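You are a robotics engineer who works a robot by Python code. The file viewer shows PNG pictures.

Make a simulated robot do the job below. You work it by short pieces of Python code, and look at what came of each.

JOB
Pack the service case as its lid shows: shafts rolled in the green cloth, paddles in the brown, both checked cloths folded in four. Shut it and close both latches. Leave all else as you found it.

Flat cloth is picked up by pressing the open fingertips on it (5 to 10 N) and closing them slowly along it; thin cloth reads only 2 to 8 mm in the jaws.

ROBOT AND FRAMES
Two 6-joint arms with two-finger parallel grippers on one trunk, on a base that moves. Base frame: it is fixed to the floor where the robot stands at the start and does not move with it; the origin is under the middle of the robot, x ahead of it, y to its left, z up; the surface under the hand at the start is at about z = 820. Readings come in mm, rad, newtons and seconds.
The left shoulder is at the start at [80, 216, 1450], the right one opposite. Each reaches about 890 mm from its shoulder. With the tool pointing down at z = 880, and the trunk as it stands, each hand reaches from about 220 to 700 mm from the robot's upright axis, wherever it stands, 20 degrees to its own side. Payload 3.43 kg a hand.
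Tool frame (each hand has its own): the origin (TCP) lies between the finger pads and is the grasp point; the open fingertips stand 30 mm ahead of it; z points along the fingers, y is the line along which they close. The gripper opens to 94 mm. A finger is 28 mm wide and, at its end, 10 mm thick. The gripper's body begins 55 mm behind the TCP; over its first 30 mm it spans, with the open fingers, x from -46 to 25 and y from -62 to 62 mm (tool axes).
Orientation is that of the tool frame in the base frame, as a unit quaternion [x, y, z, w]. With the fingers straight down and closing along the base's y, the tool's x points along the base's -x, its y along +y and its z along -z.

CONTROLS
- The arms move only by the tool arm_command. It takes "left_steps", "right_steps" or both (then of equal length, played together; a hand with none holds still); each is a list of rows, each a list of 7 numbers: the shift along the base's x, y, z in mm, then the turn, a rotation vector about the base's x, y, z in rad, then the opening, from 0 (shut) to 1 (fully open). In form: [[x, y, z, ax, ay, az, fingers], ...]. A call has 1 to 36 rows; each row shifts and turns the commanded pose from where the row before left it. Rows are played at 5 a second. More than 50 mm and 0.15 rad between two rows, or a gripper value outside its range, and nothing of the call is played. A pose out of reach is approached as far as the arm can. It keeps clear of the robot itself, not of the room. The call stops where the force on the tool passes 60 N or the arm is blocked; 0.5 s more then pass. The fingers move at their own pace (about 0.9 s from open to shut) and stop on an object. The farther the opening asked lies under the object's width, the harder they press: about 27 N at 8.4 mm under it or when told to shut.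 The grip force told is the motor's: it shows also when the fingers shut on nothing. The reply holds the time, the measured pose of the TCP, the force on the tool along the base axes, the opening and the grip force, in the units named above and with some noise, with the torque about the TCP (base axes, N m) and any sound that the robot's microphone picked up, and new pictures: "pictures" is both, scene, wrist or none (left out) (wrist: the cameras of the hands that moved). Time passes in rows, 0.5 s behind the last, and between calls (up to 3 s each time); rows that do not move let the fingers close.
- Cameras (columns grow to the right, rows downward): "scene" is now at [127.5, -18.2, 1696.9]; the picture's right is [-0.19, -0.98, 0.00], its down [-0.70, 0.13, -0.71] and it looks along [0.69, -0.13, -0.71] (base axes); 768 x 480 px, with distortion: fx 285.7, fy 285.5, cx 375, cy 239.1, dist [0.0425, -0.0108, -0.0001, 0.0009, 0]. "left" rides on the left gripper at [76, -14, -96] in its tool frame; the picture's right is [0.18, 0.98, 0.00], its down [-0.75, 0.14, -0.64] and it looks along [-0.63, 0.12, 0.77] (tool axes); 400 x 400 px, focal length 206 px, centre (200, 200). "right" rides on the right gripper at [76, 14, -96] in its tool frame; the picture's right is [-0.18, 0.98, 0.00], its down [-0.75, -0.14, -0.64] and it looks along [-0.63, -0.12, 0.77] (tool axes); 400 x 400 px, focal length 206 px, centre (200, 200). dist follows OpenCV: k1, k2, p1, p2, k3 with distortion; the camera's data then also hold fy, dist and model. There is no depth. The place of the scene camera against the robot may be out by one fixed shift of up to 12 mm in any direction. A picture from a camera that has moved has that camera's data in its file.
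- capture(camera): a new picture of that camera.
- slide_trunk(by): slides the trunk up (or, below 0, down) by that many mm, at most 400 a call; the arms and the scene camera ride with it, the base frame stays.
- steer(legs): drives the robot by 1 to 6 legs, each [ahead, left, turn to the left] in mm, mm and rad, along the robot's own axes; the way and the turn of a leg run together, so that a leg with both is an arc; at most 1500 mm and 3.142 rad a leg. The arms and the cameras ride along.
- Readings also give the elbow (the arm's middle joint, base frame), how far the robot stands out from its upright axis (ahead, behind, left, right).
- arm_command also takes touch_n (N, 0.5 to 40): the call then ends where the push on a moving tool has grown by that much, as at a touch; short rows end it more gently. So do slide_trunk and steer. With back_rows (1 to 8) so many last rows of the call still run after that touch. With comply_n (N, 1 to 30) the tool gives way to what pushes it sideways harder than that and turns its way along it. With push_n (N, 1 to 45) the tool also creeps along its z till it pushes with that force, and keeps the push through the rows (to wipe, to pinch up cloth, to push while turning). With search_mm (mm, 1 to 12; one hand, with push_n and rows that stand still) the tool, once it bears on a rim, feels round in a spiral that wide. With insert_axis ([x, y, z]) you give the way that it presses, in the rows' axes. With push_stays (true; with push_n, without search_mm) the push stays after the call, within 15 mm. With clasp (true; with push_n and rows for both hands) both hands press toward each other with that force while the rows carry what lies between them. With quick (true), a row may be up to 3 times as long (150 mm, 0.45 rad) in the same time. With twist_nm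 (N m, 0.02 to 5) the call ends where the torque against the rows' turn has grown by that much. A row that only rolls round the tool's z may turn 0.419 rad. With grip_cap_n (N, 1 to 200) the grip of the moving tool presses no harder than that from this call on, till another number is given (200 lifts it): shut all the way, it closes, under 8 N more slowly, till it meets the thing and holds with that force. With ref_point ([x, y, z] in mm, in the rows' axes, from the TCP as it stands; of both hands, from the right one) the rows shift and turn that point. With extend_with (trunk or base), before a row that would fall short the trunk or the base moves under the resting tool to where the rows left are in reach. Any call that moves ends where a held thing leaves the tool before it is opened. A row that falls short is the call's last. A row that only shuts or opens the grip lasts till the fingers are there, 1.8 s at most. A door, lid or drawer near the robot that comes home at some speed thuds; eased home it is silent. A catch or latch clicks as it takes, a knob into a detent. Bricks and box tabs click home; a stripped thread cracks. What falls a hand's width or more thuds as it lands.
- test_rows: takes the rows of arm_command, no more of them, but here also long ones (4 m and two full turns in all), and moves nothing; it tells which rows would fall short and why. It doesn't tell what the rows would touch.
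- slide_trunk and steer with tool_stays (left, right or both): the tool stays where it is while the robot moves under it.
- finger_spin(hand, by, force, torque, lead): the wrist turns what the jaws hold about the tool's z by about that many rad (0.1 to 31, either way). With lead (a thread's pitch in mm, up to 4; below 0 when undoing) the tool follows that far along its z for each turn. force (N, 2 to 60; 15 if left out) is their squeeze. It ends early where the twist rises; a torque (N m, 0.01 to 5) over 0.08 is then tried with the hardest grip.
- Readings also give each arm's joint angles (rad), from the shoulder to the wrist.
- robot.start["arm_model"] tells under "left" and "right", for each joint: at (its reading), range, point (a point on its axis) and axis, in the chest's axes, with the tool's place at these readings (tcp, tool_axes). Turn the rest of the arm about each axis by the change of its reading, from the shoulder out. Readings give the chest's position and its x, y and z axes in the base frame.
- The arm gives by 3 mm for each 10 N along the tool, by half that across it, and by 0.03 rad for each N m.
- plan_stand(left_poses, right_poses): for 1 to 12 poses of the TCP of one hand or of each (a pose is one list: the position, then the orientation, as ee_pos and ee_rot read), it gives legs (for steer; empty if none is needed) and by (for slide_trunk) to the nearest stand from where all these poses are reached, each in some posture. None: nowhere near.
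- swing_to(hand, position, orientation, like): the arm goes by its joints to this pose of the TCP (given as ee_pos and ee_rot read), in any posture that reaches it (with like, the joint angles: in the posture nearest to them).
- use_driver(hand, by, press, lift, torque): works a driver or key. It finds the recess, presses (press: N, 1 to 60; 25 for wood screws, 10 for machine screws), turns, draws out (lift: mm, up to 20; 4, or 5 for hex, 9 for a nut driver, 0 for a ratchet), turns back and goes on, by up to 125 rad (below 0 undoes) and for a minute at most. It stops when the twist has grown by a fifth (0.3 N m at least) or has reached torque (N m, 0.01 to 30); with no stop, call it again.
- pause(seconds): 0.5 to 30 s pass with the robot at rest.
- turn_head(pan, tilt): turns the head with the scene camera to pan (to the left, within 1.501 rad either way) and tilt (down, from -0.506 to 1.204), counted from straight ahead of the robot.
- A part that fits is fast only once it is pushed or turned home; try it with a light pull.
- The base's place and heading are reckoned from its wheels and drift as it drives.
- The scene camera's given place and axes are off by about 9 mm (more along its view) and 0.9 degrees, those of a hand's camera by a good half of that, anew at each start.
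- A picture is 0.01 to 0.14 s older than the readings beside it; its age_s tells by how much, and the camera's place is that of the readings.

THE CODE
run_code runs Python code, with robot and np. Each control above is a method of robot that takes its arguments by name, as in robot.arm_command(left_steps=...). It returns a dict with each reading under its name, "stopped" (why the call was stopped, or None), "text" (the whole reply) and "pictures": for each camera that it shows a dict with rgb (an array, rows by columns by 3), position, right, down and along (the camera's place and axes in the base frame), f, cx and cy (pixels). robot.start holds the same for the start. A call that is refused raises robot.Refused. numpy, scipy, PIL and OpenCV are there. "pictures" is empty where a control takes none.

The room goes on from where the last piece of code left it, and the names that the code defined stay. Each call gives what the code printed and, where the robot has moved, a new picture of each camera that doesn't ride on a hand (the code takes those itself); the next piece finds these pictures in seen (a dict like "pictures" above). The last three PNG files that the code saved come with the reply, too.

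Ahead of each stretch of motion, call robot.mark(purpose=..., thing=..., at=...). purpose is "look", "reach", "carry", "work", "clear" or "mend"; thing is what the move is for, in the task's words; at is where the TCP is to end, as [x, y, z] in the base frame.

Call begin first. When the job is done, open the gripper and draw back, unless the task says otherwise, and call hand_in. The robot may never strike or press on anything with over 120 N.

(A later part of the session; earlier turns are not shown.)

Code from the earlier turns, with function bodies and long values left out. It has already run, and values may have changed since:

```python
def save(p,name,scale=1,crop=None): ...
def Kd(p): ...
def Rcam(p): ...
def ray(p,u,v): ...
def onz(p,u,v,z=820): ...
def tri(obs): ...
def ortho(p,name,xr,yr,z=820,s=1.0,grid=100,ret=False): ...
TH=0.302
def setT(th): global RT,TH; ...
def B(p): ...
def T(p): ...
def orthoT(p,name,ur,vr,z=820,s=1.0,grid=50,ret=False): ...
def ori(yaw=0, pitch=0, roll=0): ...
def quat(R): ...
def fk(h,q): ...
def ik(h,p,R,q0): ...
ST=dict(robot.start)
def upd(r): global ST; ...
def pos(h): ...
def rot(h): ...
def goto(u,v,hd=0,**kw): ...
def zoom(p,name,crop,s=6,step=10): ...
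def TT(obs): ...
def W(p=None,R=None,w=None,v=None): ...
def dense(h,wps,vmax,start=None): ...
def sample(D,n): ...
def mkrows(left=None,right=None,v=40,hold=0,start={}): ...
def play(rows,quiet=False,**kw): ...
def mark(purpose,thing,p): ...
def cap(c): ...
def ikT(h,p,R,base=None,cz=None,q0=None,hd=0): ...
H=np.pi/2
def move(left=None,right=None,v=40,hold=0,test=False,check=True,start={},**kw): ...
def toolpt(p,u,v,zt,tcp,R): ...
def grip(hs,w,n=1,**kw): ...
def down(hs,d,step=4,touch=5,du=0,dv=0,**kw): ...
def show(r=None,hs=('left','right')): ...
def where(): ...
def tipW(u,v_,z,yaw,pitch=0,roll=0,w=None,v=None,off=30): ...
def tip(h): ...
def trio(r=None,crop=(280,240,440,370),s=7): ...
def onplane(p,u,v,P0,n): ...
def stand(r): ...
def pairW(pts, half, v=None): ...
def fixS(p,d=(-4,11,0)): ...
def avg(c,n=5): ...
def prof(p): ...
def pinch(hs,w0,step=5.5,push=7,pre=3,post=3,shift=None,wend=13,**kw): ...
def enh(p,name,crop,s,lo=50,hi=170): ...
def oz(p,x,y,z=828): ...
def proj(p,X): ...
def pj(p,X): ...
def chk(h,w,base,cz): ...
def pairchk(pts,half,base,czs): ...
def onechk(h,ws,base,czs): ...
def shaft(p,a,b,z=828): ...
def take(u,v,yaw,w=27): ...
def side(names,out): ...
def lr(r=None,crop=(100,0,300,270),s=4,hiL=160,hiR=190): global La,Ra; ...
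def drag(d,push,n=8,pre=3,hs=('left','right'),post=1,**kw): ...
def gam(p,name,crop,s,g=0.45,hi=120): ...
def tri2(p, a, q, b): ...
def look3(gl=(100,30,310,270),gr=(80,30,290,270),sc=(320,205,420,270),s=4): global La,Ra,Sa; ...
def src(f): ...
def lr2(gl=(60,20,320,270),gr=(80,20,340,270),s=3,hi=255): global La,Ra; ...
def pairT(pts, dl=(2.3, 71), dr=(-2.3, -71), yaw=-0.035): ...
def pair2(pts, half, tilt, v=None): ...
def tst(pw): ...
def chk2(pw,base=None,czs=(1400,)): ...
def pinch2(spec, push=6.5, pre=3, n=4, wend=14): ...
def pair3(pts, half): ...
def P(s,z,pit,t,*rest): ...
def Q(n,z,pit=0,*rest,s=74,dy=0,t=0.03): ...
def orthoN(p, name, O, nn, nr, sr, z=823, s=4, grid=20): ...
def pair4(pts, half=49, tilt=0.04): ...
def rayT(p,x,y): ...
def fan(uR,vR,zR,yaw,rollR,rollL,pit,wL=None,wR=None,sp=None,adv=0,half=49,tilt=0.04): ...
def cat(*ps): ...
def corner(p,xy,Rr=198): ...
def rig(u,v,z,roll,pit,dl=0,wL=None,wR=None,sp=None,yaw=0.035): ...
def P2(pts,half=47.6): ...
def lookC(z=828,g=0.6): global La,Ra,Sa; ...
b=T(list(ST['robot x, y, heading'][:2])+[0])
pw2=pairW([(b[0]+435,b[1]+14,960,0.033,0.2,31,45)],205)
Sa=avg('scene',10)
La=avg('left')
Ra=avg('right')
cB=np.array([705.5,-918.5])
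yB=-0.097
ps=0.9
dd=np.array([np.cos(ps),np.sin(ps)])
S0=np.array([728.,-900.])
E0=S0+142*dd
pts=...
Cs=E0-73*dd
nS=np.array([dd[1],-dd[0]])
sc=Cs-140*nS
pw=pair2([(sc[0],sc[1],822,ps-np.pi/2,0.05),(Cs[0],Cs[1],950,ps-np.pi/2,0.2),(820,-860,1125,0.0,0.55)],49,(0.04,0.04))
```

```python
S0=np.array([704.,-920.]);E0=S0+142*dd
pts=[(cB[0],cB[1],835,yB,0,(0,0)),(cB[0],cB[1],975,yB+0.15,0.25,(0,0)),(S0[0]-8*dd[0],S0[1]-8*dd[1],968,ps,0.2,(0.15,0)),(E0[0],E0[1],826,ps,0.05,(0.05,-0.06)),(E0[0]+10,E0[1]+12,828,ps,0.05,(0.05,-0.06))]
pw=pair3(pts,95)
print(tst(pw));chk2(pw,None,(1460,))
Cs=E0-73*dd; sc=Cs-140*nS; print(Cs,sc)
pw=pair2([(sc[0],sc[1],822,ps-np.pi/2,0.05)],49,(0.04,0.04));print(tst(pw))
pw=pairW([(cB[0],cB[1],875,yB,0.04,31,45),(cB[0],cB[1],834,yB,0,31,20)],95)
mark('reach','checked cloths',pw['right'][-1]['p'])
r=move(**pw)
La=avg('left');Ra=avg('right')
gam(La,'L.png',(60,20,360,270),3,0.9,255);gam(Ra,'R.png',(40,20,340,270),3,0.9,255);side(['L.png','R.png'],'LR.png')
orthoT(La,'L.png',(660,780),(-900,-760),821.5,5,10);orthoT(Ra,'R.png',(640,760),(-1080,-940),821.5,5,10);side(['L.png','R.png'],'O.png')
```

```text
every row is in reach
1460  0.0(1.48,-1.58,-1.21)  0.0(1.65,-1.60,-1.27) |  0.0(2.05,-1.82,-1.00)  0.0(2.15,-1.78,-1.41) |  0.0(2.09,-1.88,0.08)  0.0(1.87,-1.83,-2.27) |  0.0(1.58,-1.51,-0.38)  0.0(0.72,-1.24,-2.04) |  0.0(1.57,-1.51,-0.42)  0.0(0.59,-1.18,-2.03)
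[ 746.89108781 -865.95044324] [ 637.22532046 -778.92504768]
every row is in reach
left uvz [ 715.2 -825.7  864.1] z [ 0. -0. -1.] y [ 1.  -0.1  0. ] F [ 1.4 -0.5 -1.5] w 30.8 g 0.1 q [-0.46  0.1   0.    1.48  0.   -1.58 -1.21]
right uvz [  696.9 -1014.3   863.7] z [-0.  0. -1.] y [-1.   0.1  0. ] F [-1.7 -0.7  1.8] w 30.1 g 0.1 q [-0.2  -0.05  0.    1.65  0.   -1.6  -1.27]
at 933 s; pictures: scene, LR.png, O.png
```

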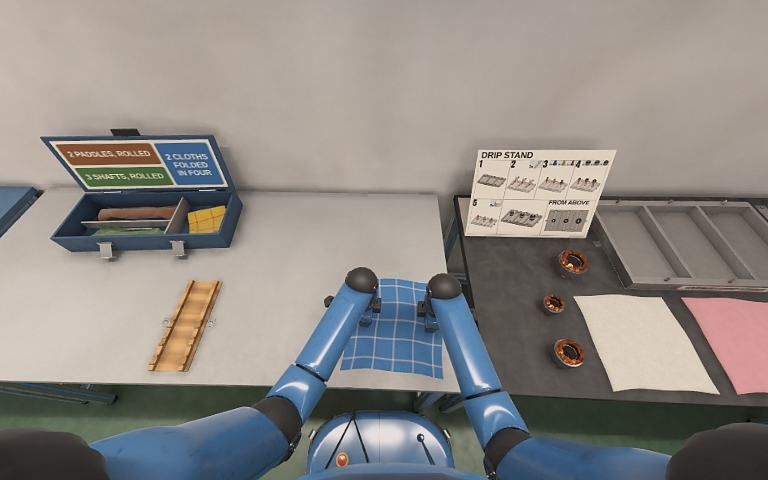

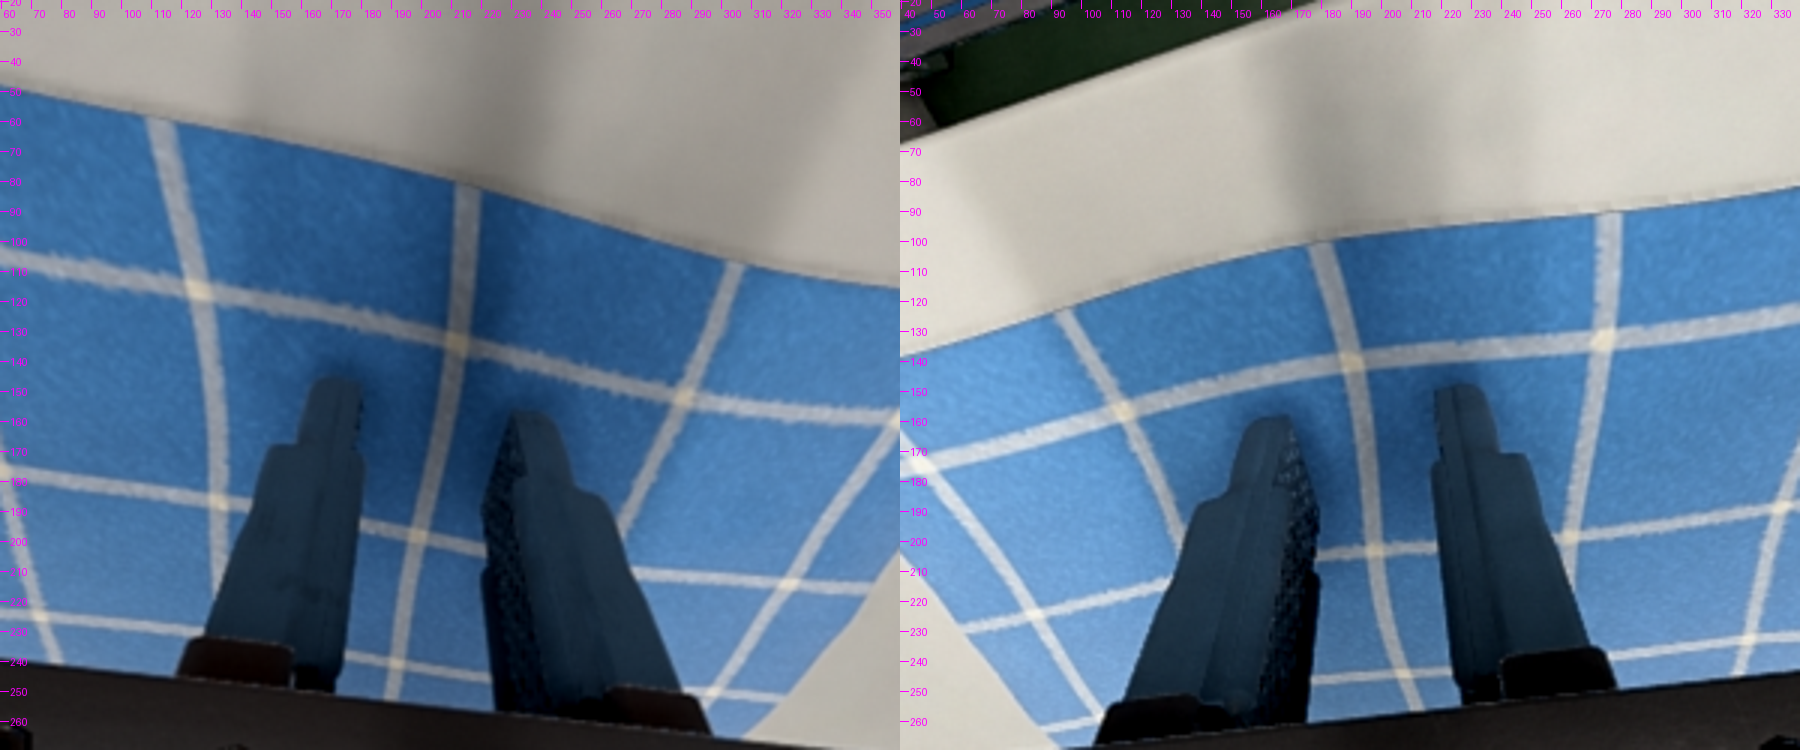

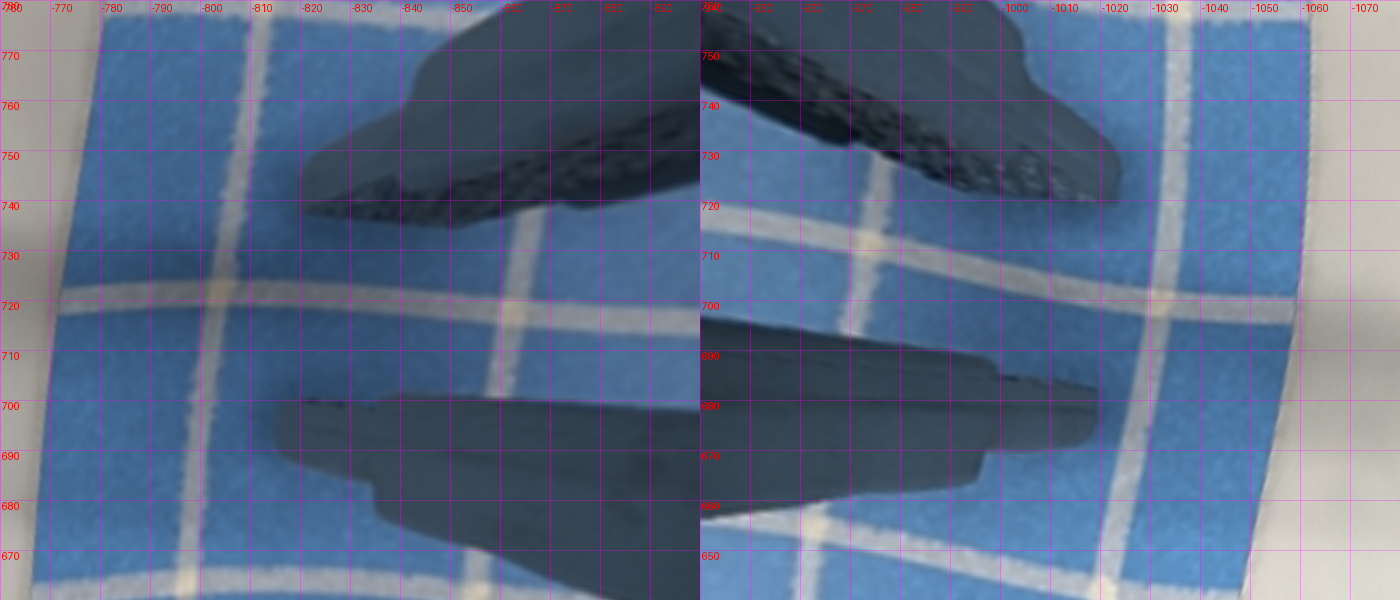

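```python
mark('work','checked cloths',(697,-1014,852))
r=down(['left','right'],16,step=3.2,touch=5,du=-0.8)
r=pinch2({'left':(31,(0,0)),'right':(31,(0,0))},push=6.5)
La=avg('left');Ra=avg('right')
gam(La,'L.png',(60,20,360,270),3,0.9,255);gam(Ra,'R.png',(40,20,340,270),3,0.9,255);side(['L.png','R.png'],'LR.png')
```

```text
STOPPED: stopped in row 5 (right hand): the force on the tool changed by as much as was asked; the commanded pose now lies on the row's line, as far along as the tool go
left uvz [ 713.9 -825.4  851.7] z [ 0. -0. -1.] y [ 1.  -0.1  0. ] F [1.8 1.3 1.6] w 30.8 g 0.1 q [-0.46  0.1   0.    1.44  0.   -1.54 -1.21]
right uvz [  696.  -1014.3   851.6] z [-0.  0. -1.] y [-1.   0.1  0. ] F [ 0.7  0.8 -0.3] w 30.1 g 0.0 q [-0.2  -0.04  0.    1.61  0.   -1.56 -1.27]
left uvz [ 713.3 -825.5  851.7] z [ 0.  0. -1.] y [ 1.  -0.1  0. ] F [-0.6  0.2  5.4] w 1.4 g 26.9 q [-0.47  0.1   0.    1.43 -0.   -1.53 -1.2 ]
right uvz [  696.4 -1013.2   851.4] z [ 0.  0. -1.] y [-1.   0.1 -0. ] F [1.7 2.  7. ] w 2.1 g 26.7 q [-0.2  -0.04  0.    1.6   0.   -1.56 -1.27]
at 939 s; pictures: scene, LR.png
```

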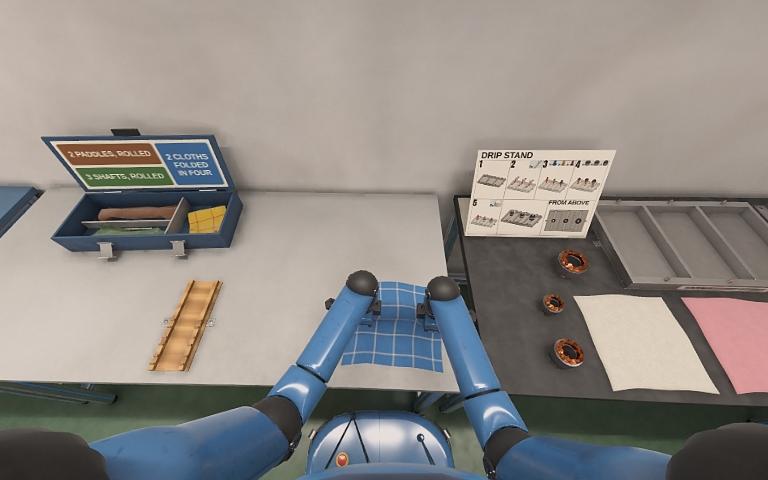

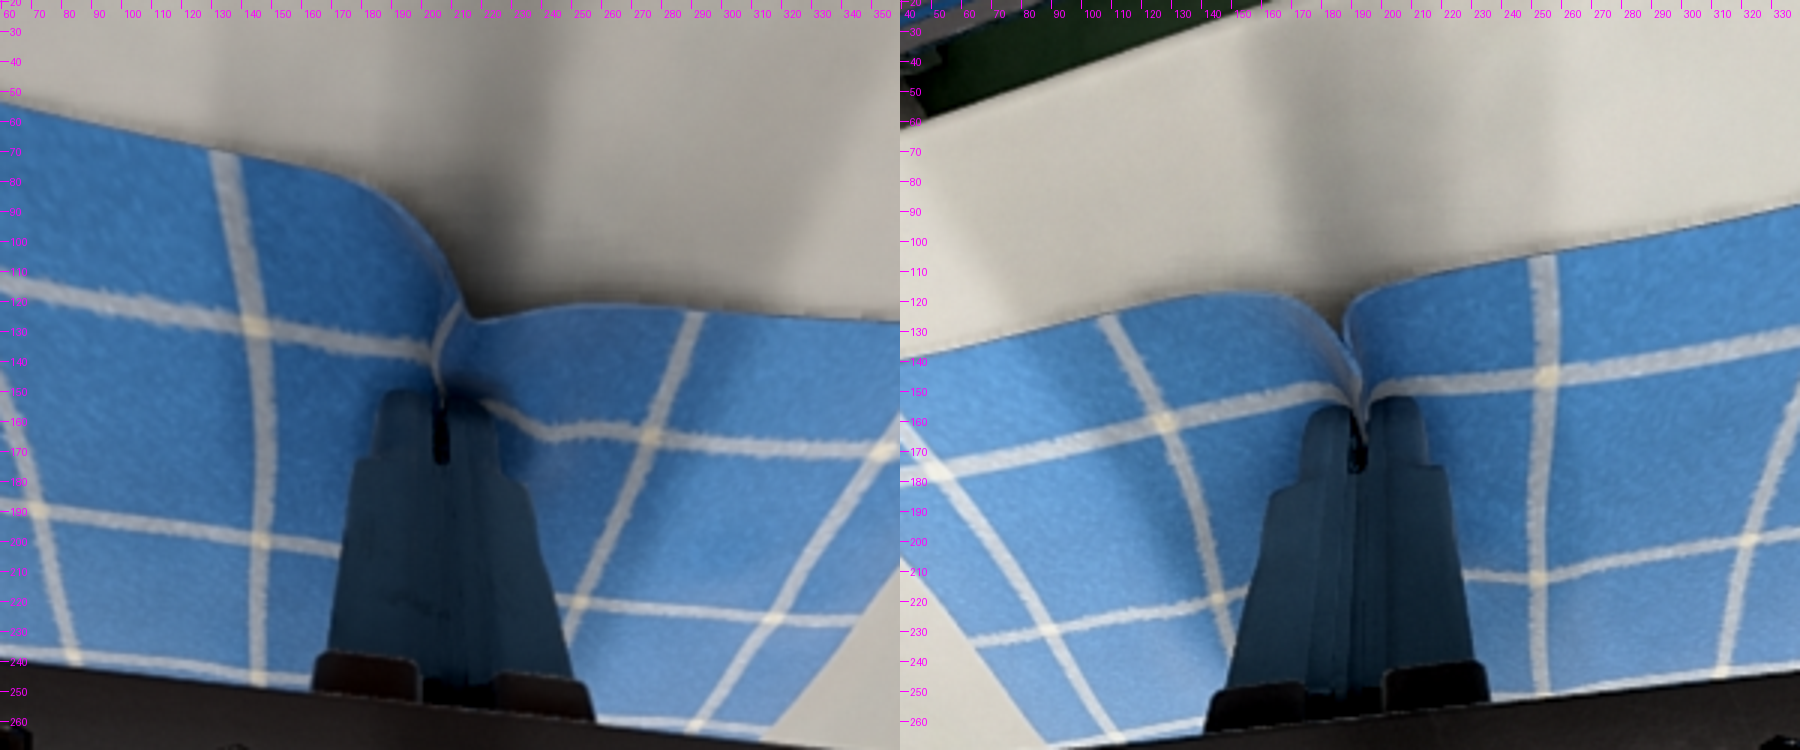

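```python
pw=pair3([(704.8,-919.3,838,yB,0.0,(0,0),0,8),(704.8,-919.3,880,yB+0.03,0.08,(0,0),0,20)],94.3)
mark('carry','checked cloths',(777,-985,997))
r=move(**pw)
La=avg('left');Ra=avg('right')
gam(La,'L.png',(60,20,360,270),3,0.9,255);gam(Ra,'R.png',(40,20,340,270),3,0.9,255);side(['L.png','R.png'],'LR.png')
```

```text
left uvz [ 709.1 -824.8  907.5] z [ 0.08 -0.01 -1.  ] y [ 0.99 -0.07  0.08] F [-1.3  0.8 -1.7] w 1.4 g 26.8 q [-0.48  0.04  0.    1.68 -0.02 -1.65 -1.16]
right uvz [  695.2 -1013.6   906.8] z [ 0.08 -0.   -1.  ] y [-0.99  0.07 -0.08] F [ 1.5  1.9 -1.5] w 2.1 g 26.9 q [-0.22 -0.1   0.    1.83 -0.02 -1.66 -1.29]
at 941 s; pictures: scene, LR.png
```

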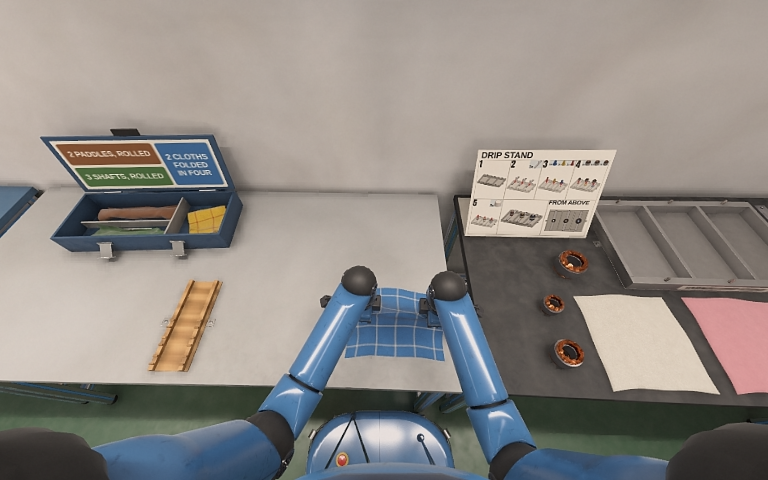

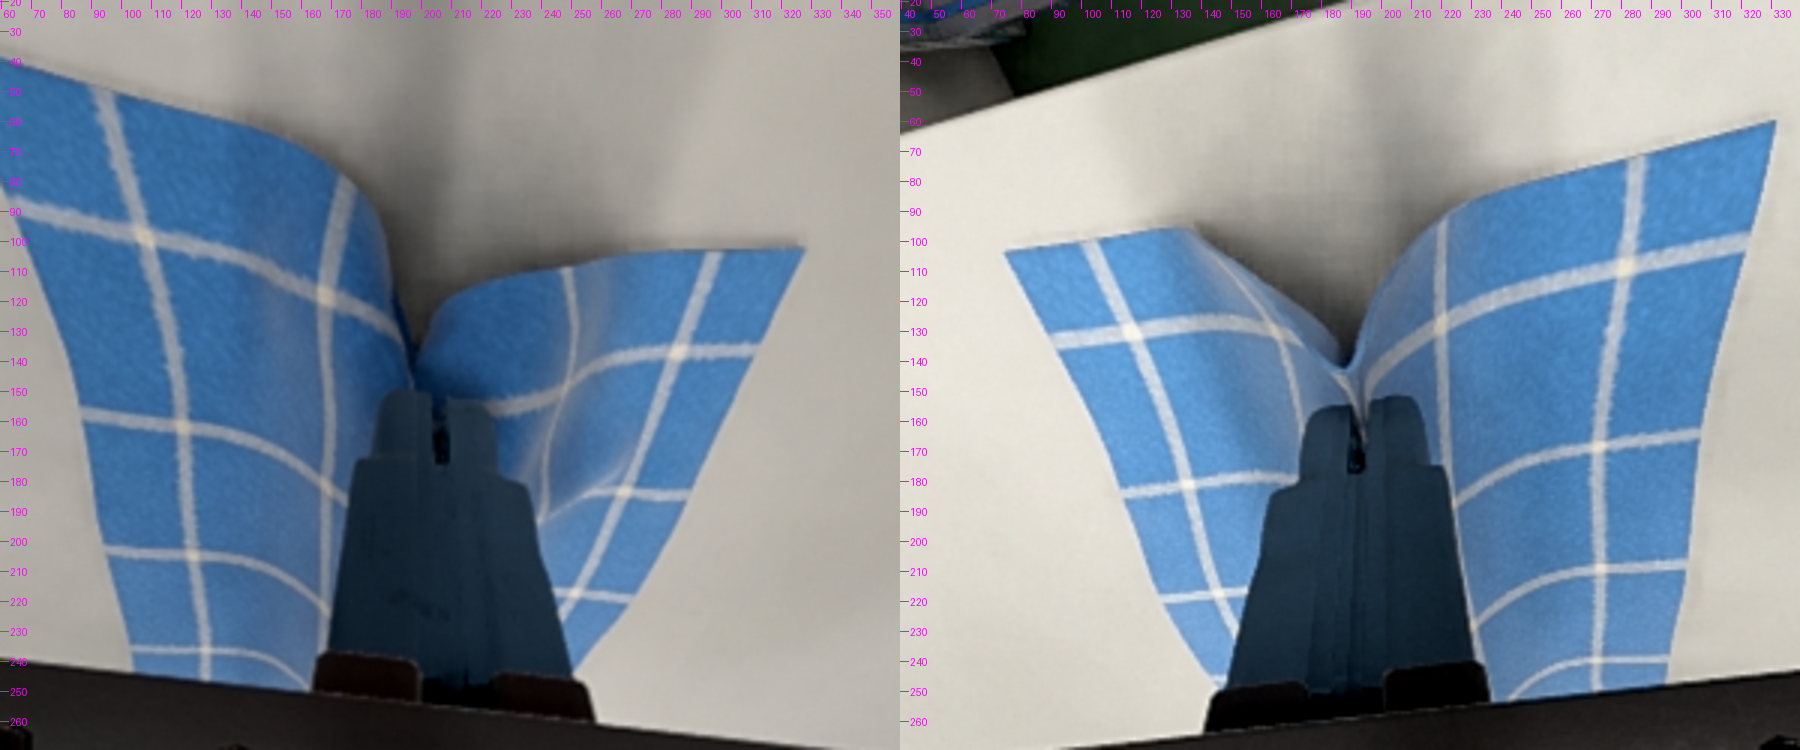

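```python
orthoT(La,'L.png',(570,860),(-930,-750),821.5,3,20);orthoT(Ra,'R.png',(570,860),(-1090,-910),821.5,3,20);side(['L.png','R.png'],'O.png')
gam(La,'L2.png',(160,90,260,190),9,0.7,200)
print(tip('left'),tip('right'))
```

```text
[ 711.36059326 -825.21055946  877.59069846] [  697.48746226 -1013.72716176   876.889462  ]
at 941 s; pictures: O.png, L2.png
```

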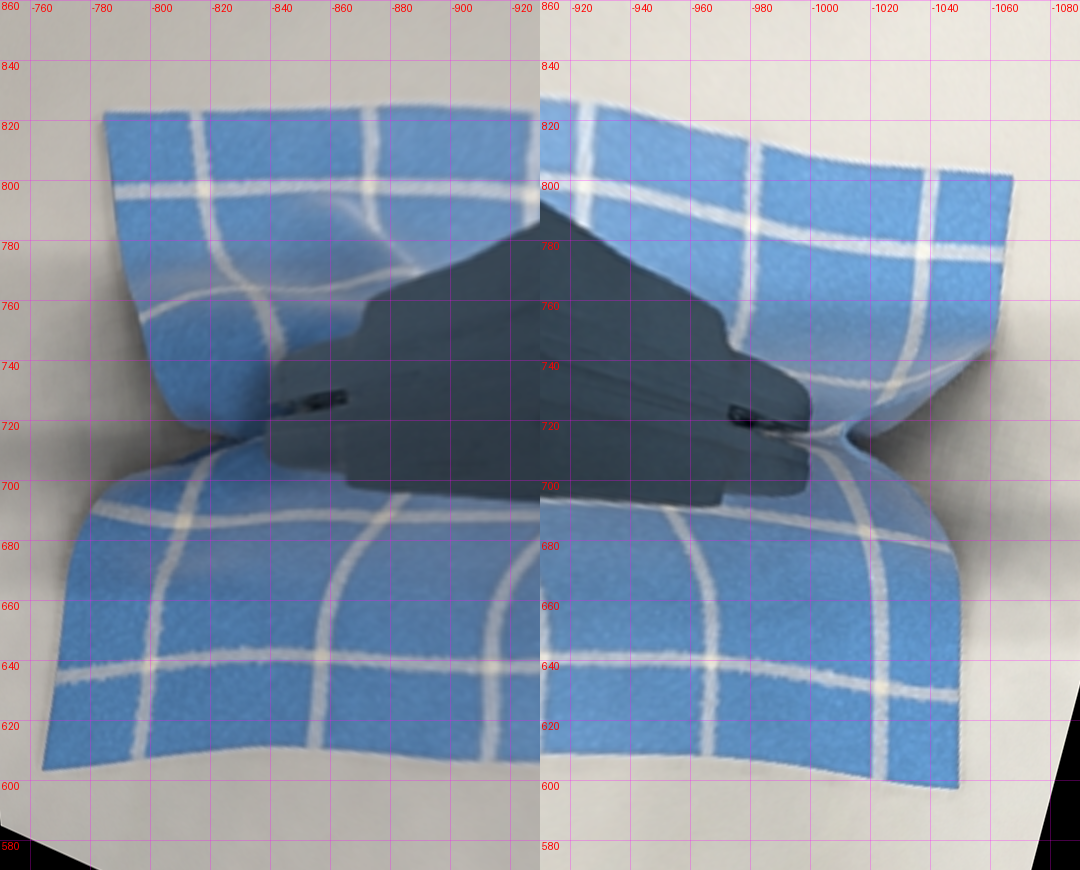

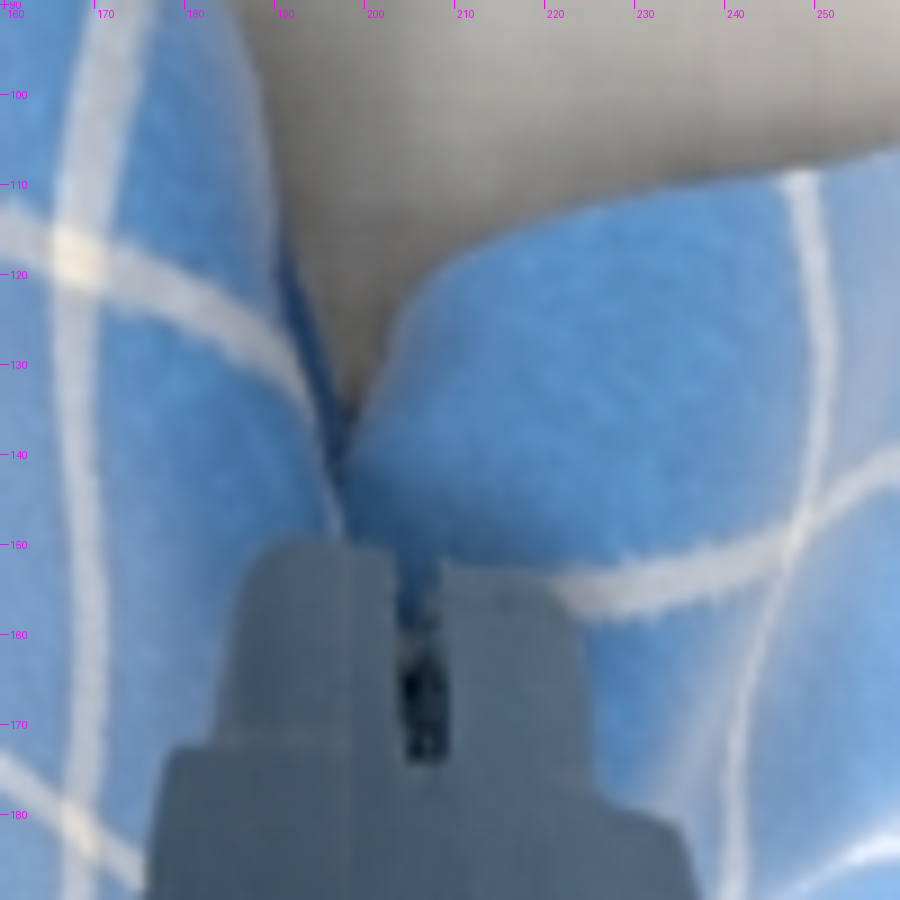

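```python
pts=[(704.8,-919.5,972,yB+0.1,0.22,(0,0),0,25),(S0[0]-12*dd[0],S0[1]-12*dd[1],974,ps,0.2,(0.15,0),0,25)]
pw=pair3(pts,94.3)
r=move(**pw)
La=avg('left');Ra=avg('right');Sa=avg('scene')
gam(La,'L.png',(60,0,360,270),3,0.9,255);gam(Ra,'R.png',(40,0,340,270),3,0.9,255);side(['L.png','R.png'],'LR.png')
enh(Sa,'S.png',(320,260,480,390),6,10,220)
```

```text
left uvz [ 615.8 -872.6 1003.5] z [ 0.24  0.06 -0.97] y [0.61 0.77 0.2 ] F [ 0.1 -1.   0. ] w 1.4 g 26.7 q [-0.86 -0.08  0.    2.1  -0.24 -1.9   0.08]
right uvz [ 766.4 -993.3 1004. ] z [ 0.13  0.16 -0.98] y [-0.61 -0.77 -0.2 ] F [-2.6  1.1 -2.3] w 2.1 g 27.4 q [-0.15  0.11  0.    1.9   0.14 -1.85 -2.27]
at 945 s; pictures: scene, LR.png, S.png
```

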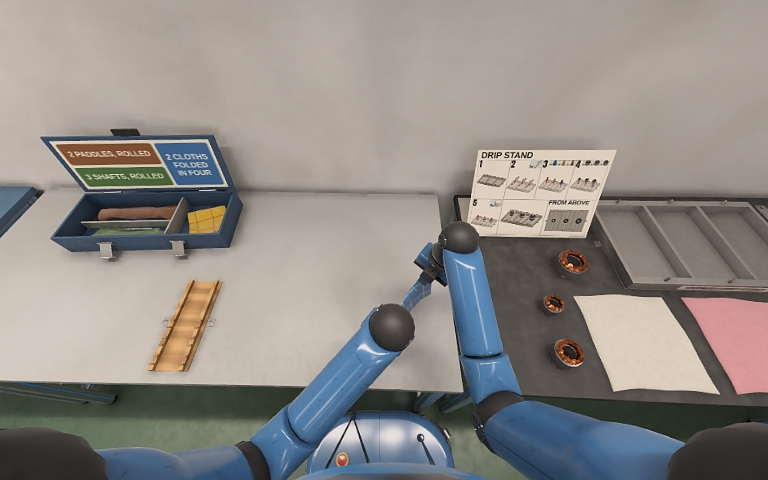

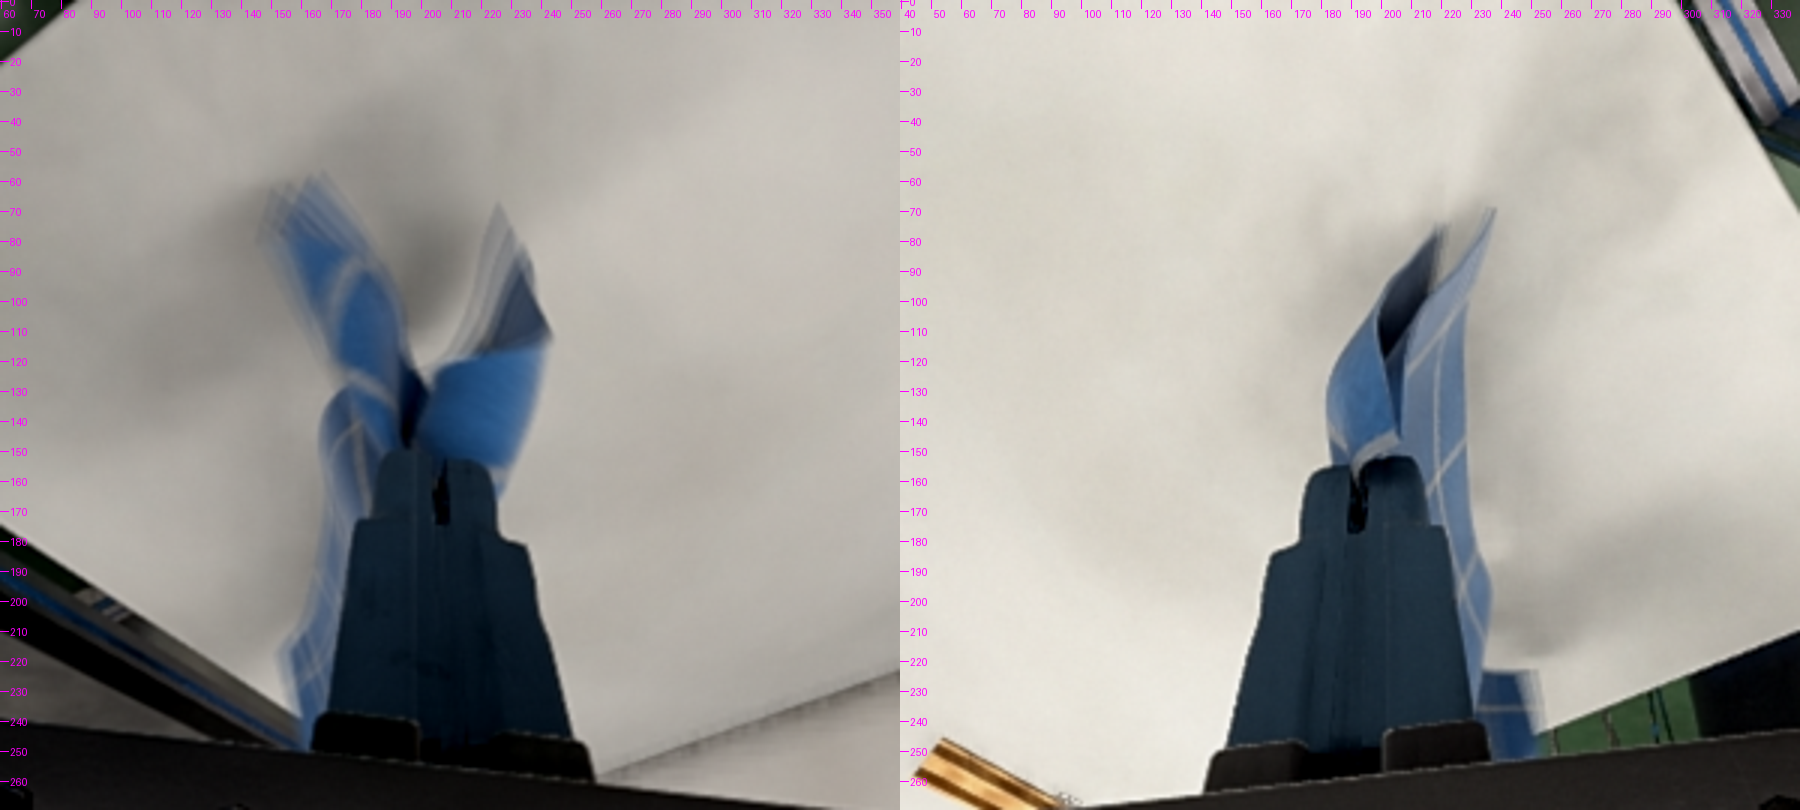

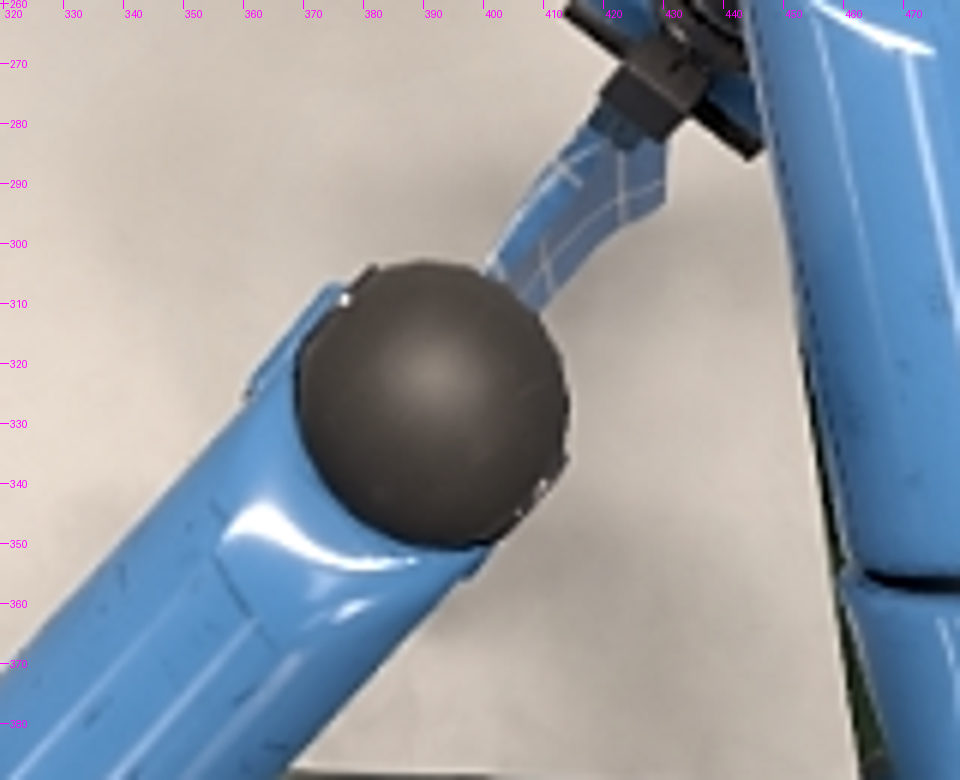

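```python
def D(s,z,pit,tl,tr,w=0,sp=18): return (S0[0]+s*dd[0],S0[1]+s*dd[1],z,ps,pit,(tl,tr),w,sp)
pw=pair3([D(6,942,0.14,0.14,0,0,14),D(55,924,0.08,0.11,0,0,14),D(105,878,0.03,0.08,-0.03),D(152,829,0.02,0.05,-0.06,0,15)],94.3)
print(tst(pw))
mark('work','checked cloths',pw['right'][-1]['p'])
r=move(**pw,touch_n=10)
La=avg('left');Ra=avg('right');Sa=avg('scene')
gam(La,'L.png',(0,0,360,270),2,0.9,255);gam(Ra,'R.png',(40,0,400,270),2,0.9,255);side(['L.png','R.png'],'LR.png')
orthoT(fixS(Sa),'S.png',(560,940),(-1060,-660),822,2,20)
```

```text
every row is in reach
left uvz [ 723.1 -741.7  858.9] z [ 0.05 -0.02 -1.  ] y [0.62 0.78 0.02] F [ 2.5  0.2 -0.9] w 1.4 g 27.2 q [-0.25  0.02  0.    1.56  0.   -1.53 -0.43]
right uvz [ 871.4 -858.6  858.7] z [ 0.06 -0.02 -1.  ] y [-0.62 -0.79 -0.02] F [-1.2  2.6 -0.1] w 2.1 g 26.6 q [-0.43  0.68  0.    0.56 -0.05 -1.2  -2.02]
at 956 s; pictures: scene, LR.png, S.png
```

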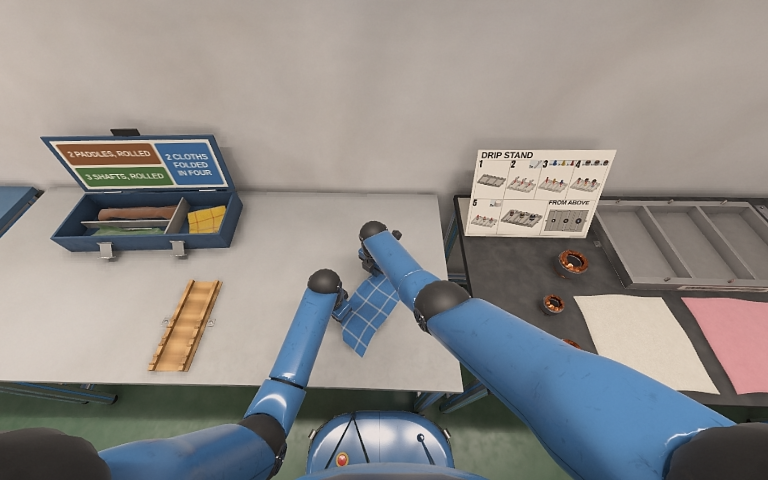

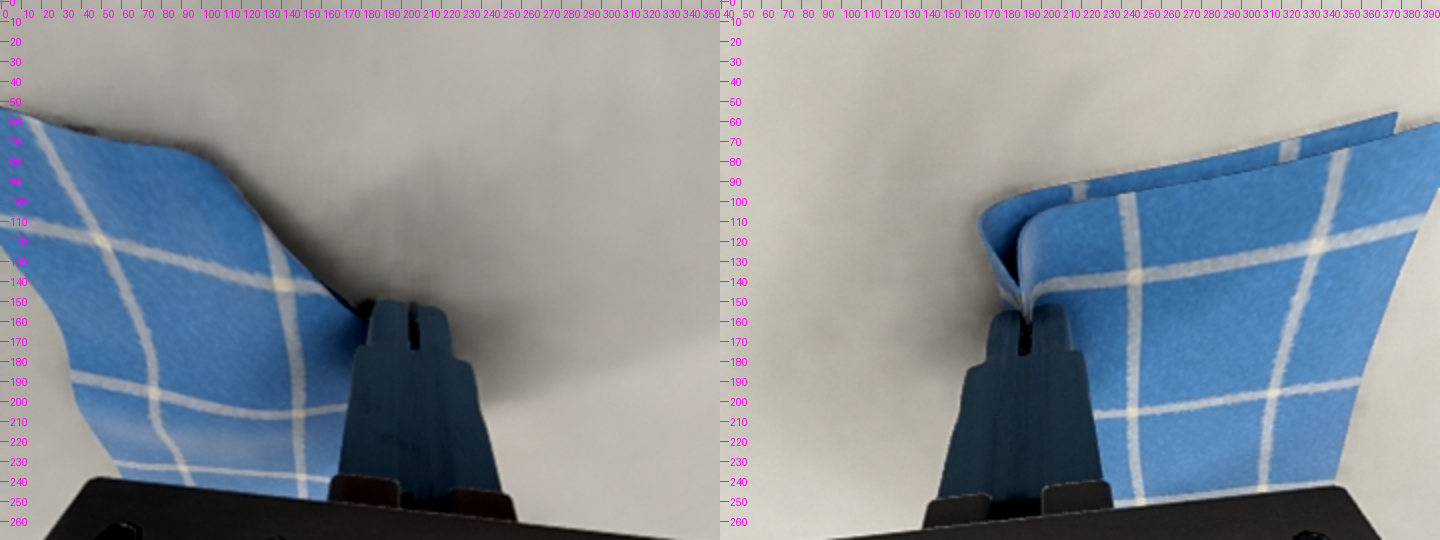

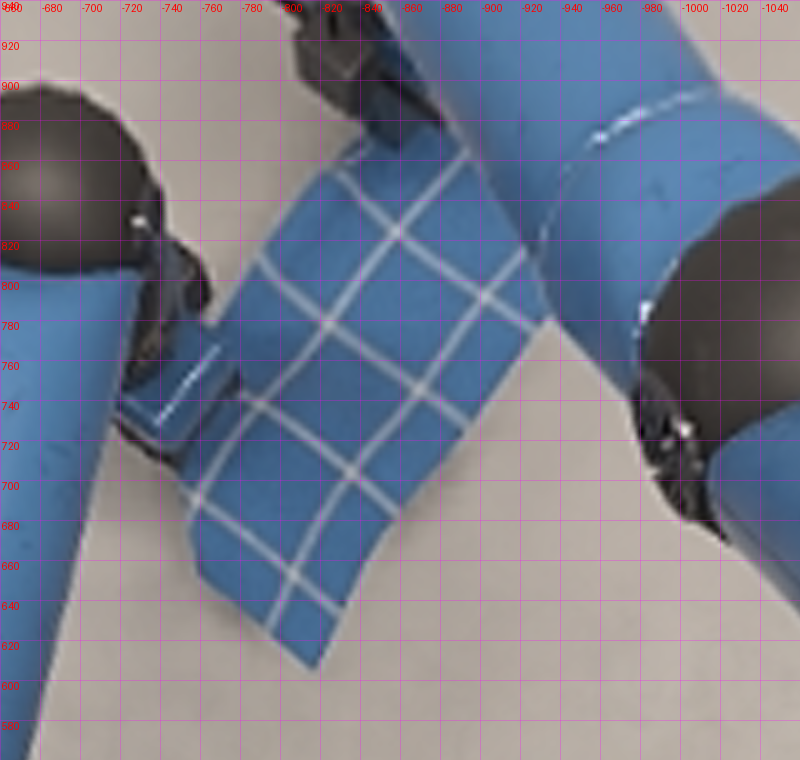

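```python
La=avg('left',10)
gam(La,'L.png',(20,40,230,200),6,0.6,150)
```

```text
at 956 s; pictures: L.png
```

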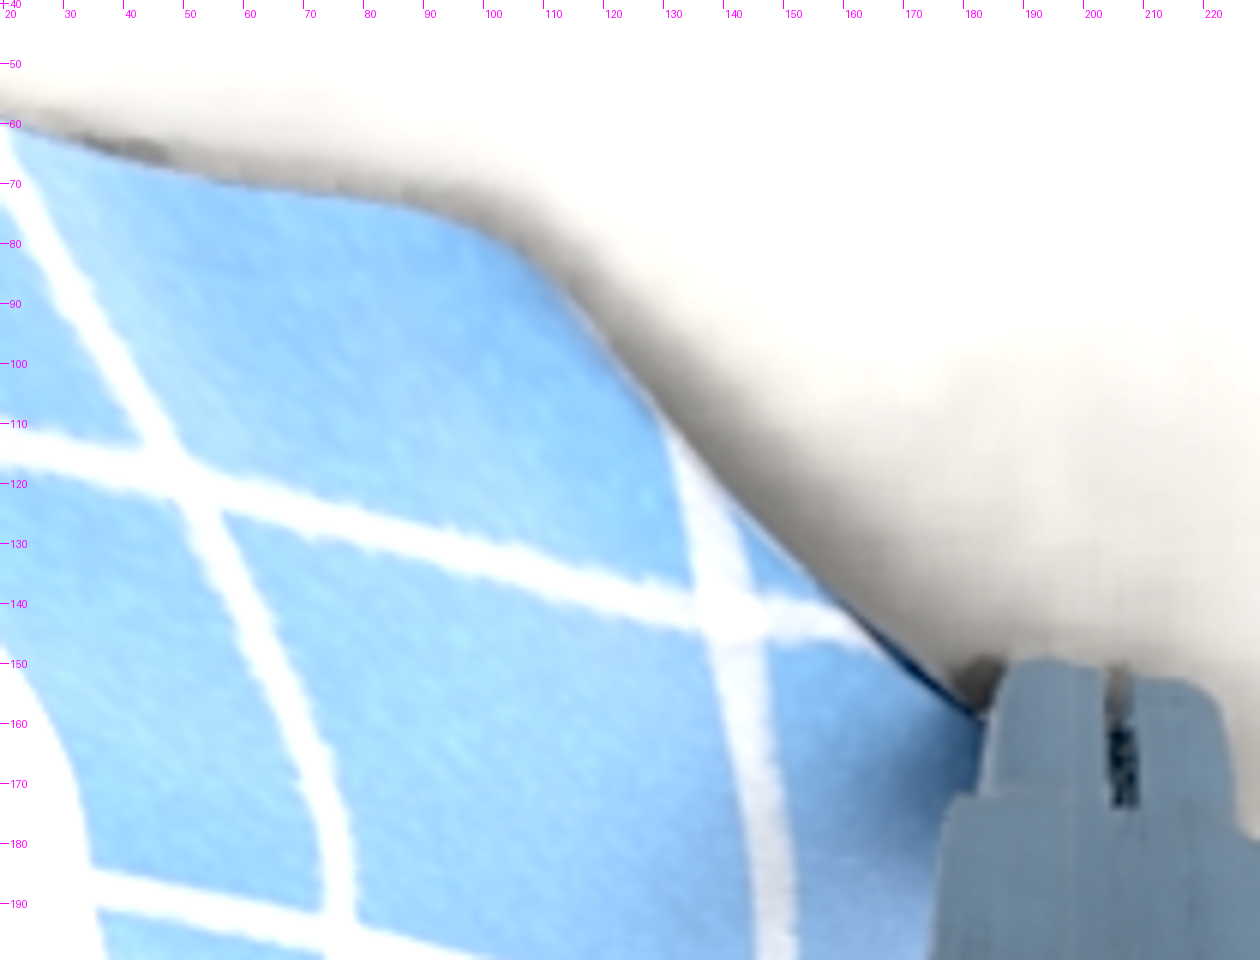

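```python
pw=pair3([D(153,827,0.02,0.05,-0.06,14,0.7),D(163,829,0.02,0.05,-0.06,24,4),D(163,865,0.05,0.05,-0.04,28,15)],94.3)
pw['left'].append(tipW(720,-690,915,-H+0.45,0.1,0,w=36,v=25)); pw['right'].append(tipW(850,-930,935,H+0.45,0.1,0,w=36,v=35))
print(tst(pw))
mark('clear','checked cloths',pw['right'][-1]['p'])
r=move(**pw,touch_n=12)
La=avg('left');Ra=avg('right');Sa=avg('scene',10)
gam(La,'L.png',(0,0,400,270),2,0.9,255);gam(Ra,'R.png',(0,0,400,270),2,0.9,255);side(['L.png','R.png'],'LR.png')
orthoT(fixS(Sa),'S.png',(560,940),(-1060,-660),822,2,20)
```

```text
every row is in reach
left uvz [ 717.2 -689.5  944.4] z [ 0.1 -0.  -1. ] y [0.9  0.44 0.09] F [-0.9 -1.2  0.2] w 36.4 g 0.0 q [-0.12 -0.05  0.    1.9  -0.01 -1.75 -1.01]
right uvz [ 847.  -930.5  964.8] z [ 0.1  0.  -1. ] y [-0.9  -0.43 -0.09] F [-0.9 -1.1  0.2] w 36.0 g 0.1 q [-0.31  0.38  0.    1.41 -0.03 -1.7  -1.71]
at 964 s; pictures: scene, LR.png, S.png
```

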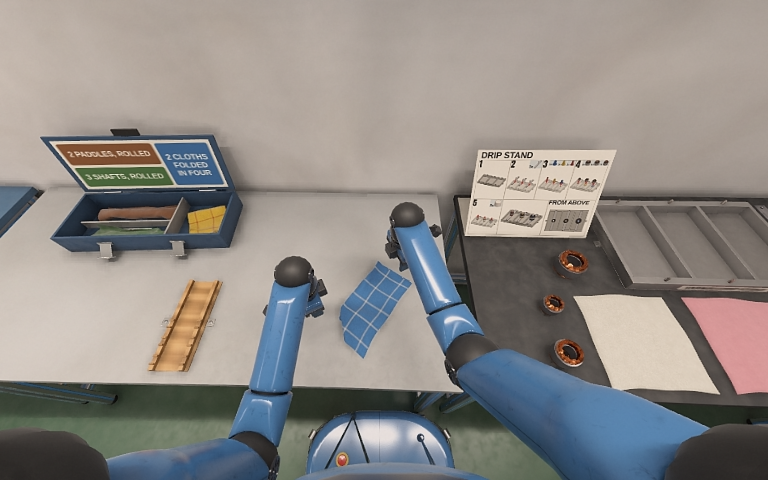

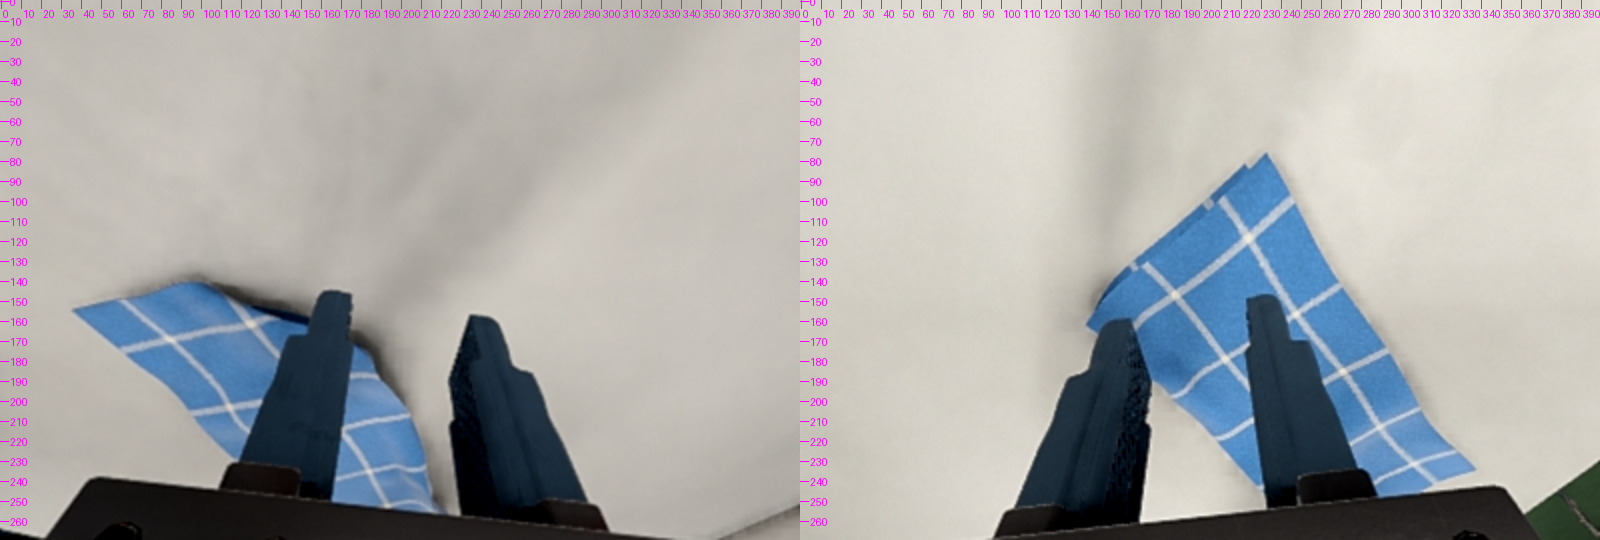

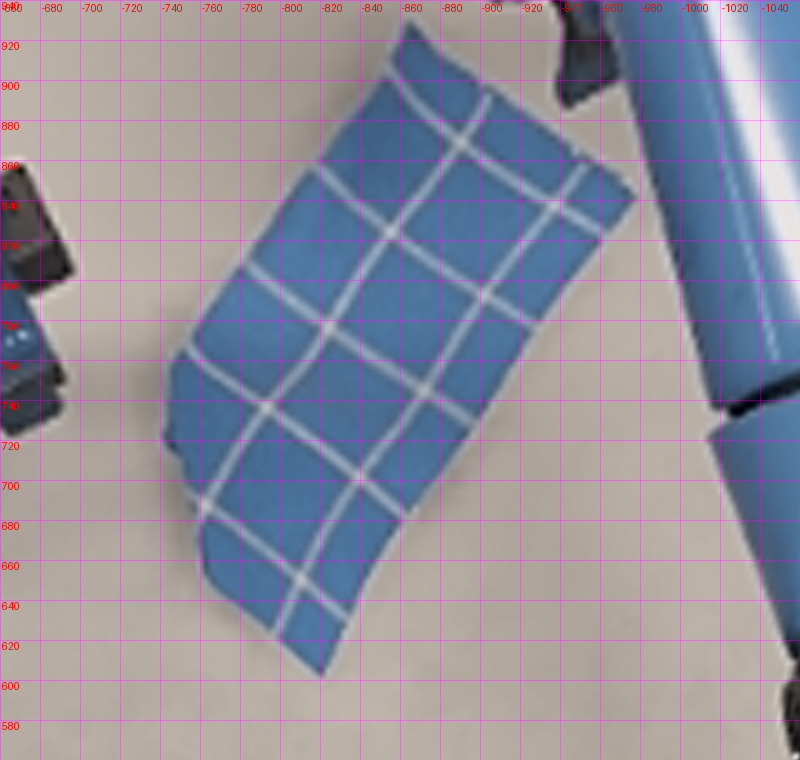

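```python
La=avg('left',12)
gam(La,'L.png',(60,120,220,220),9,0.6,170)
gam(Sa,'S.png',(330,295,385,365),14,0.7,200)
```

```text
at 964 s; pictures: L.png, S.png
```

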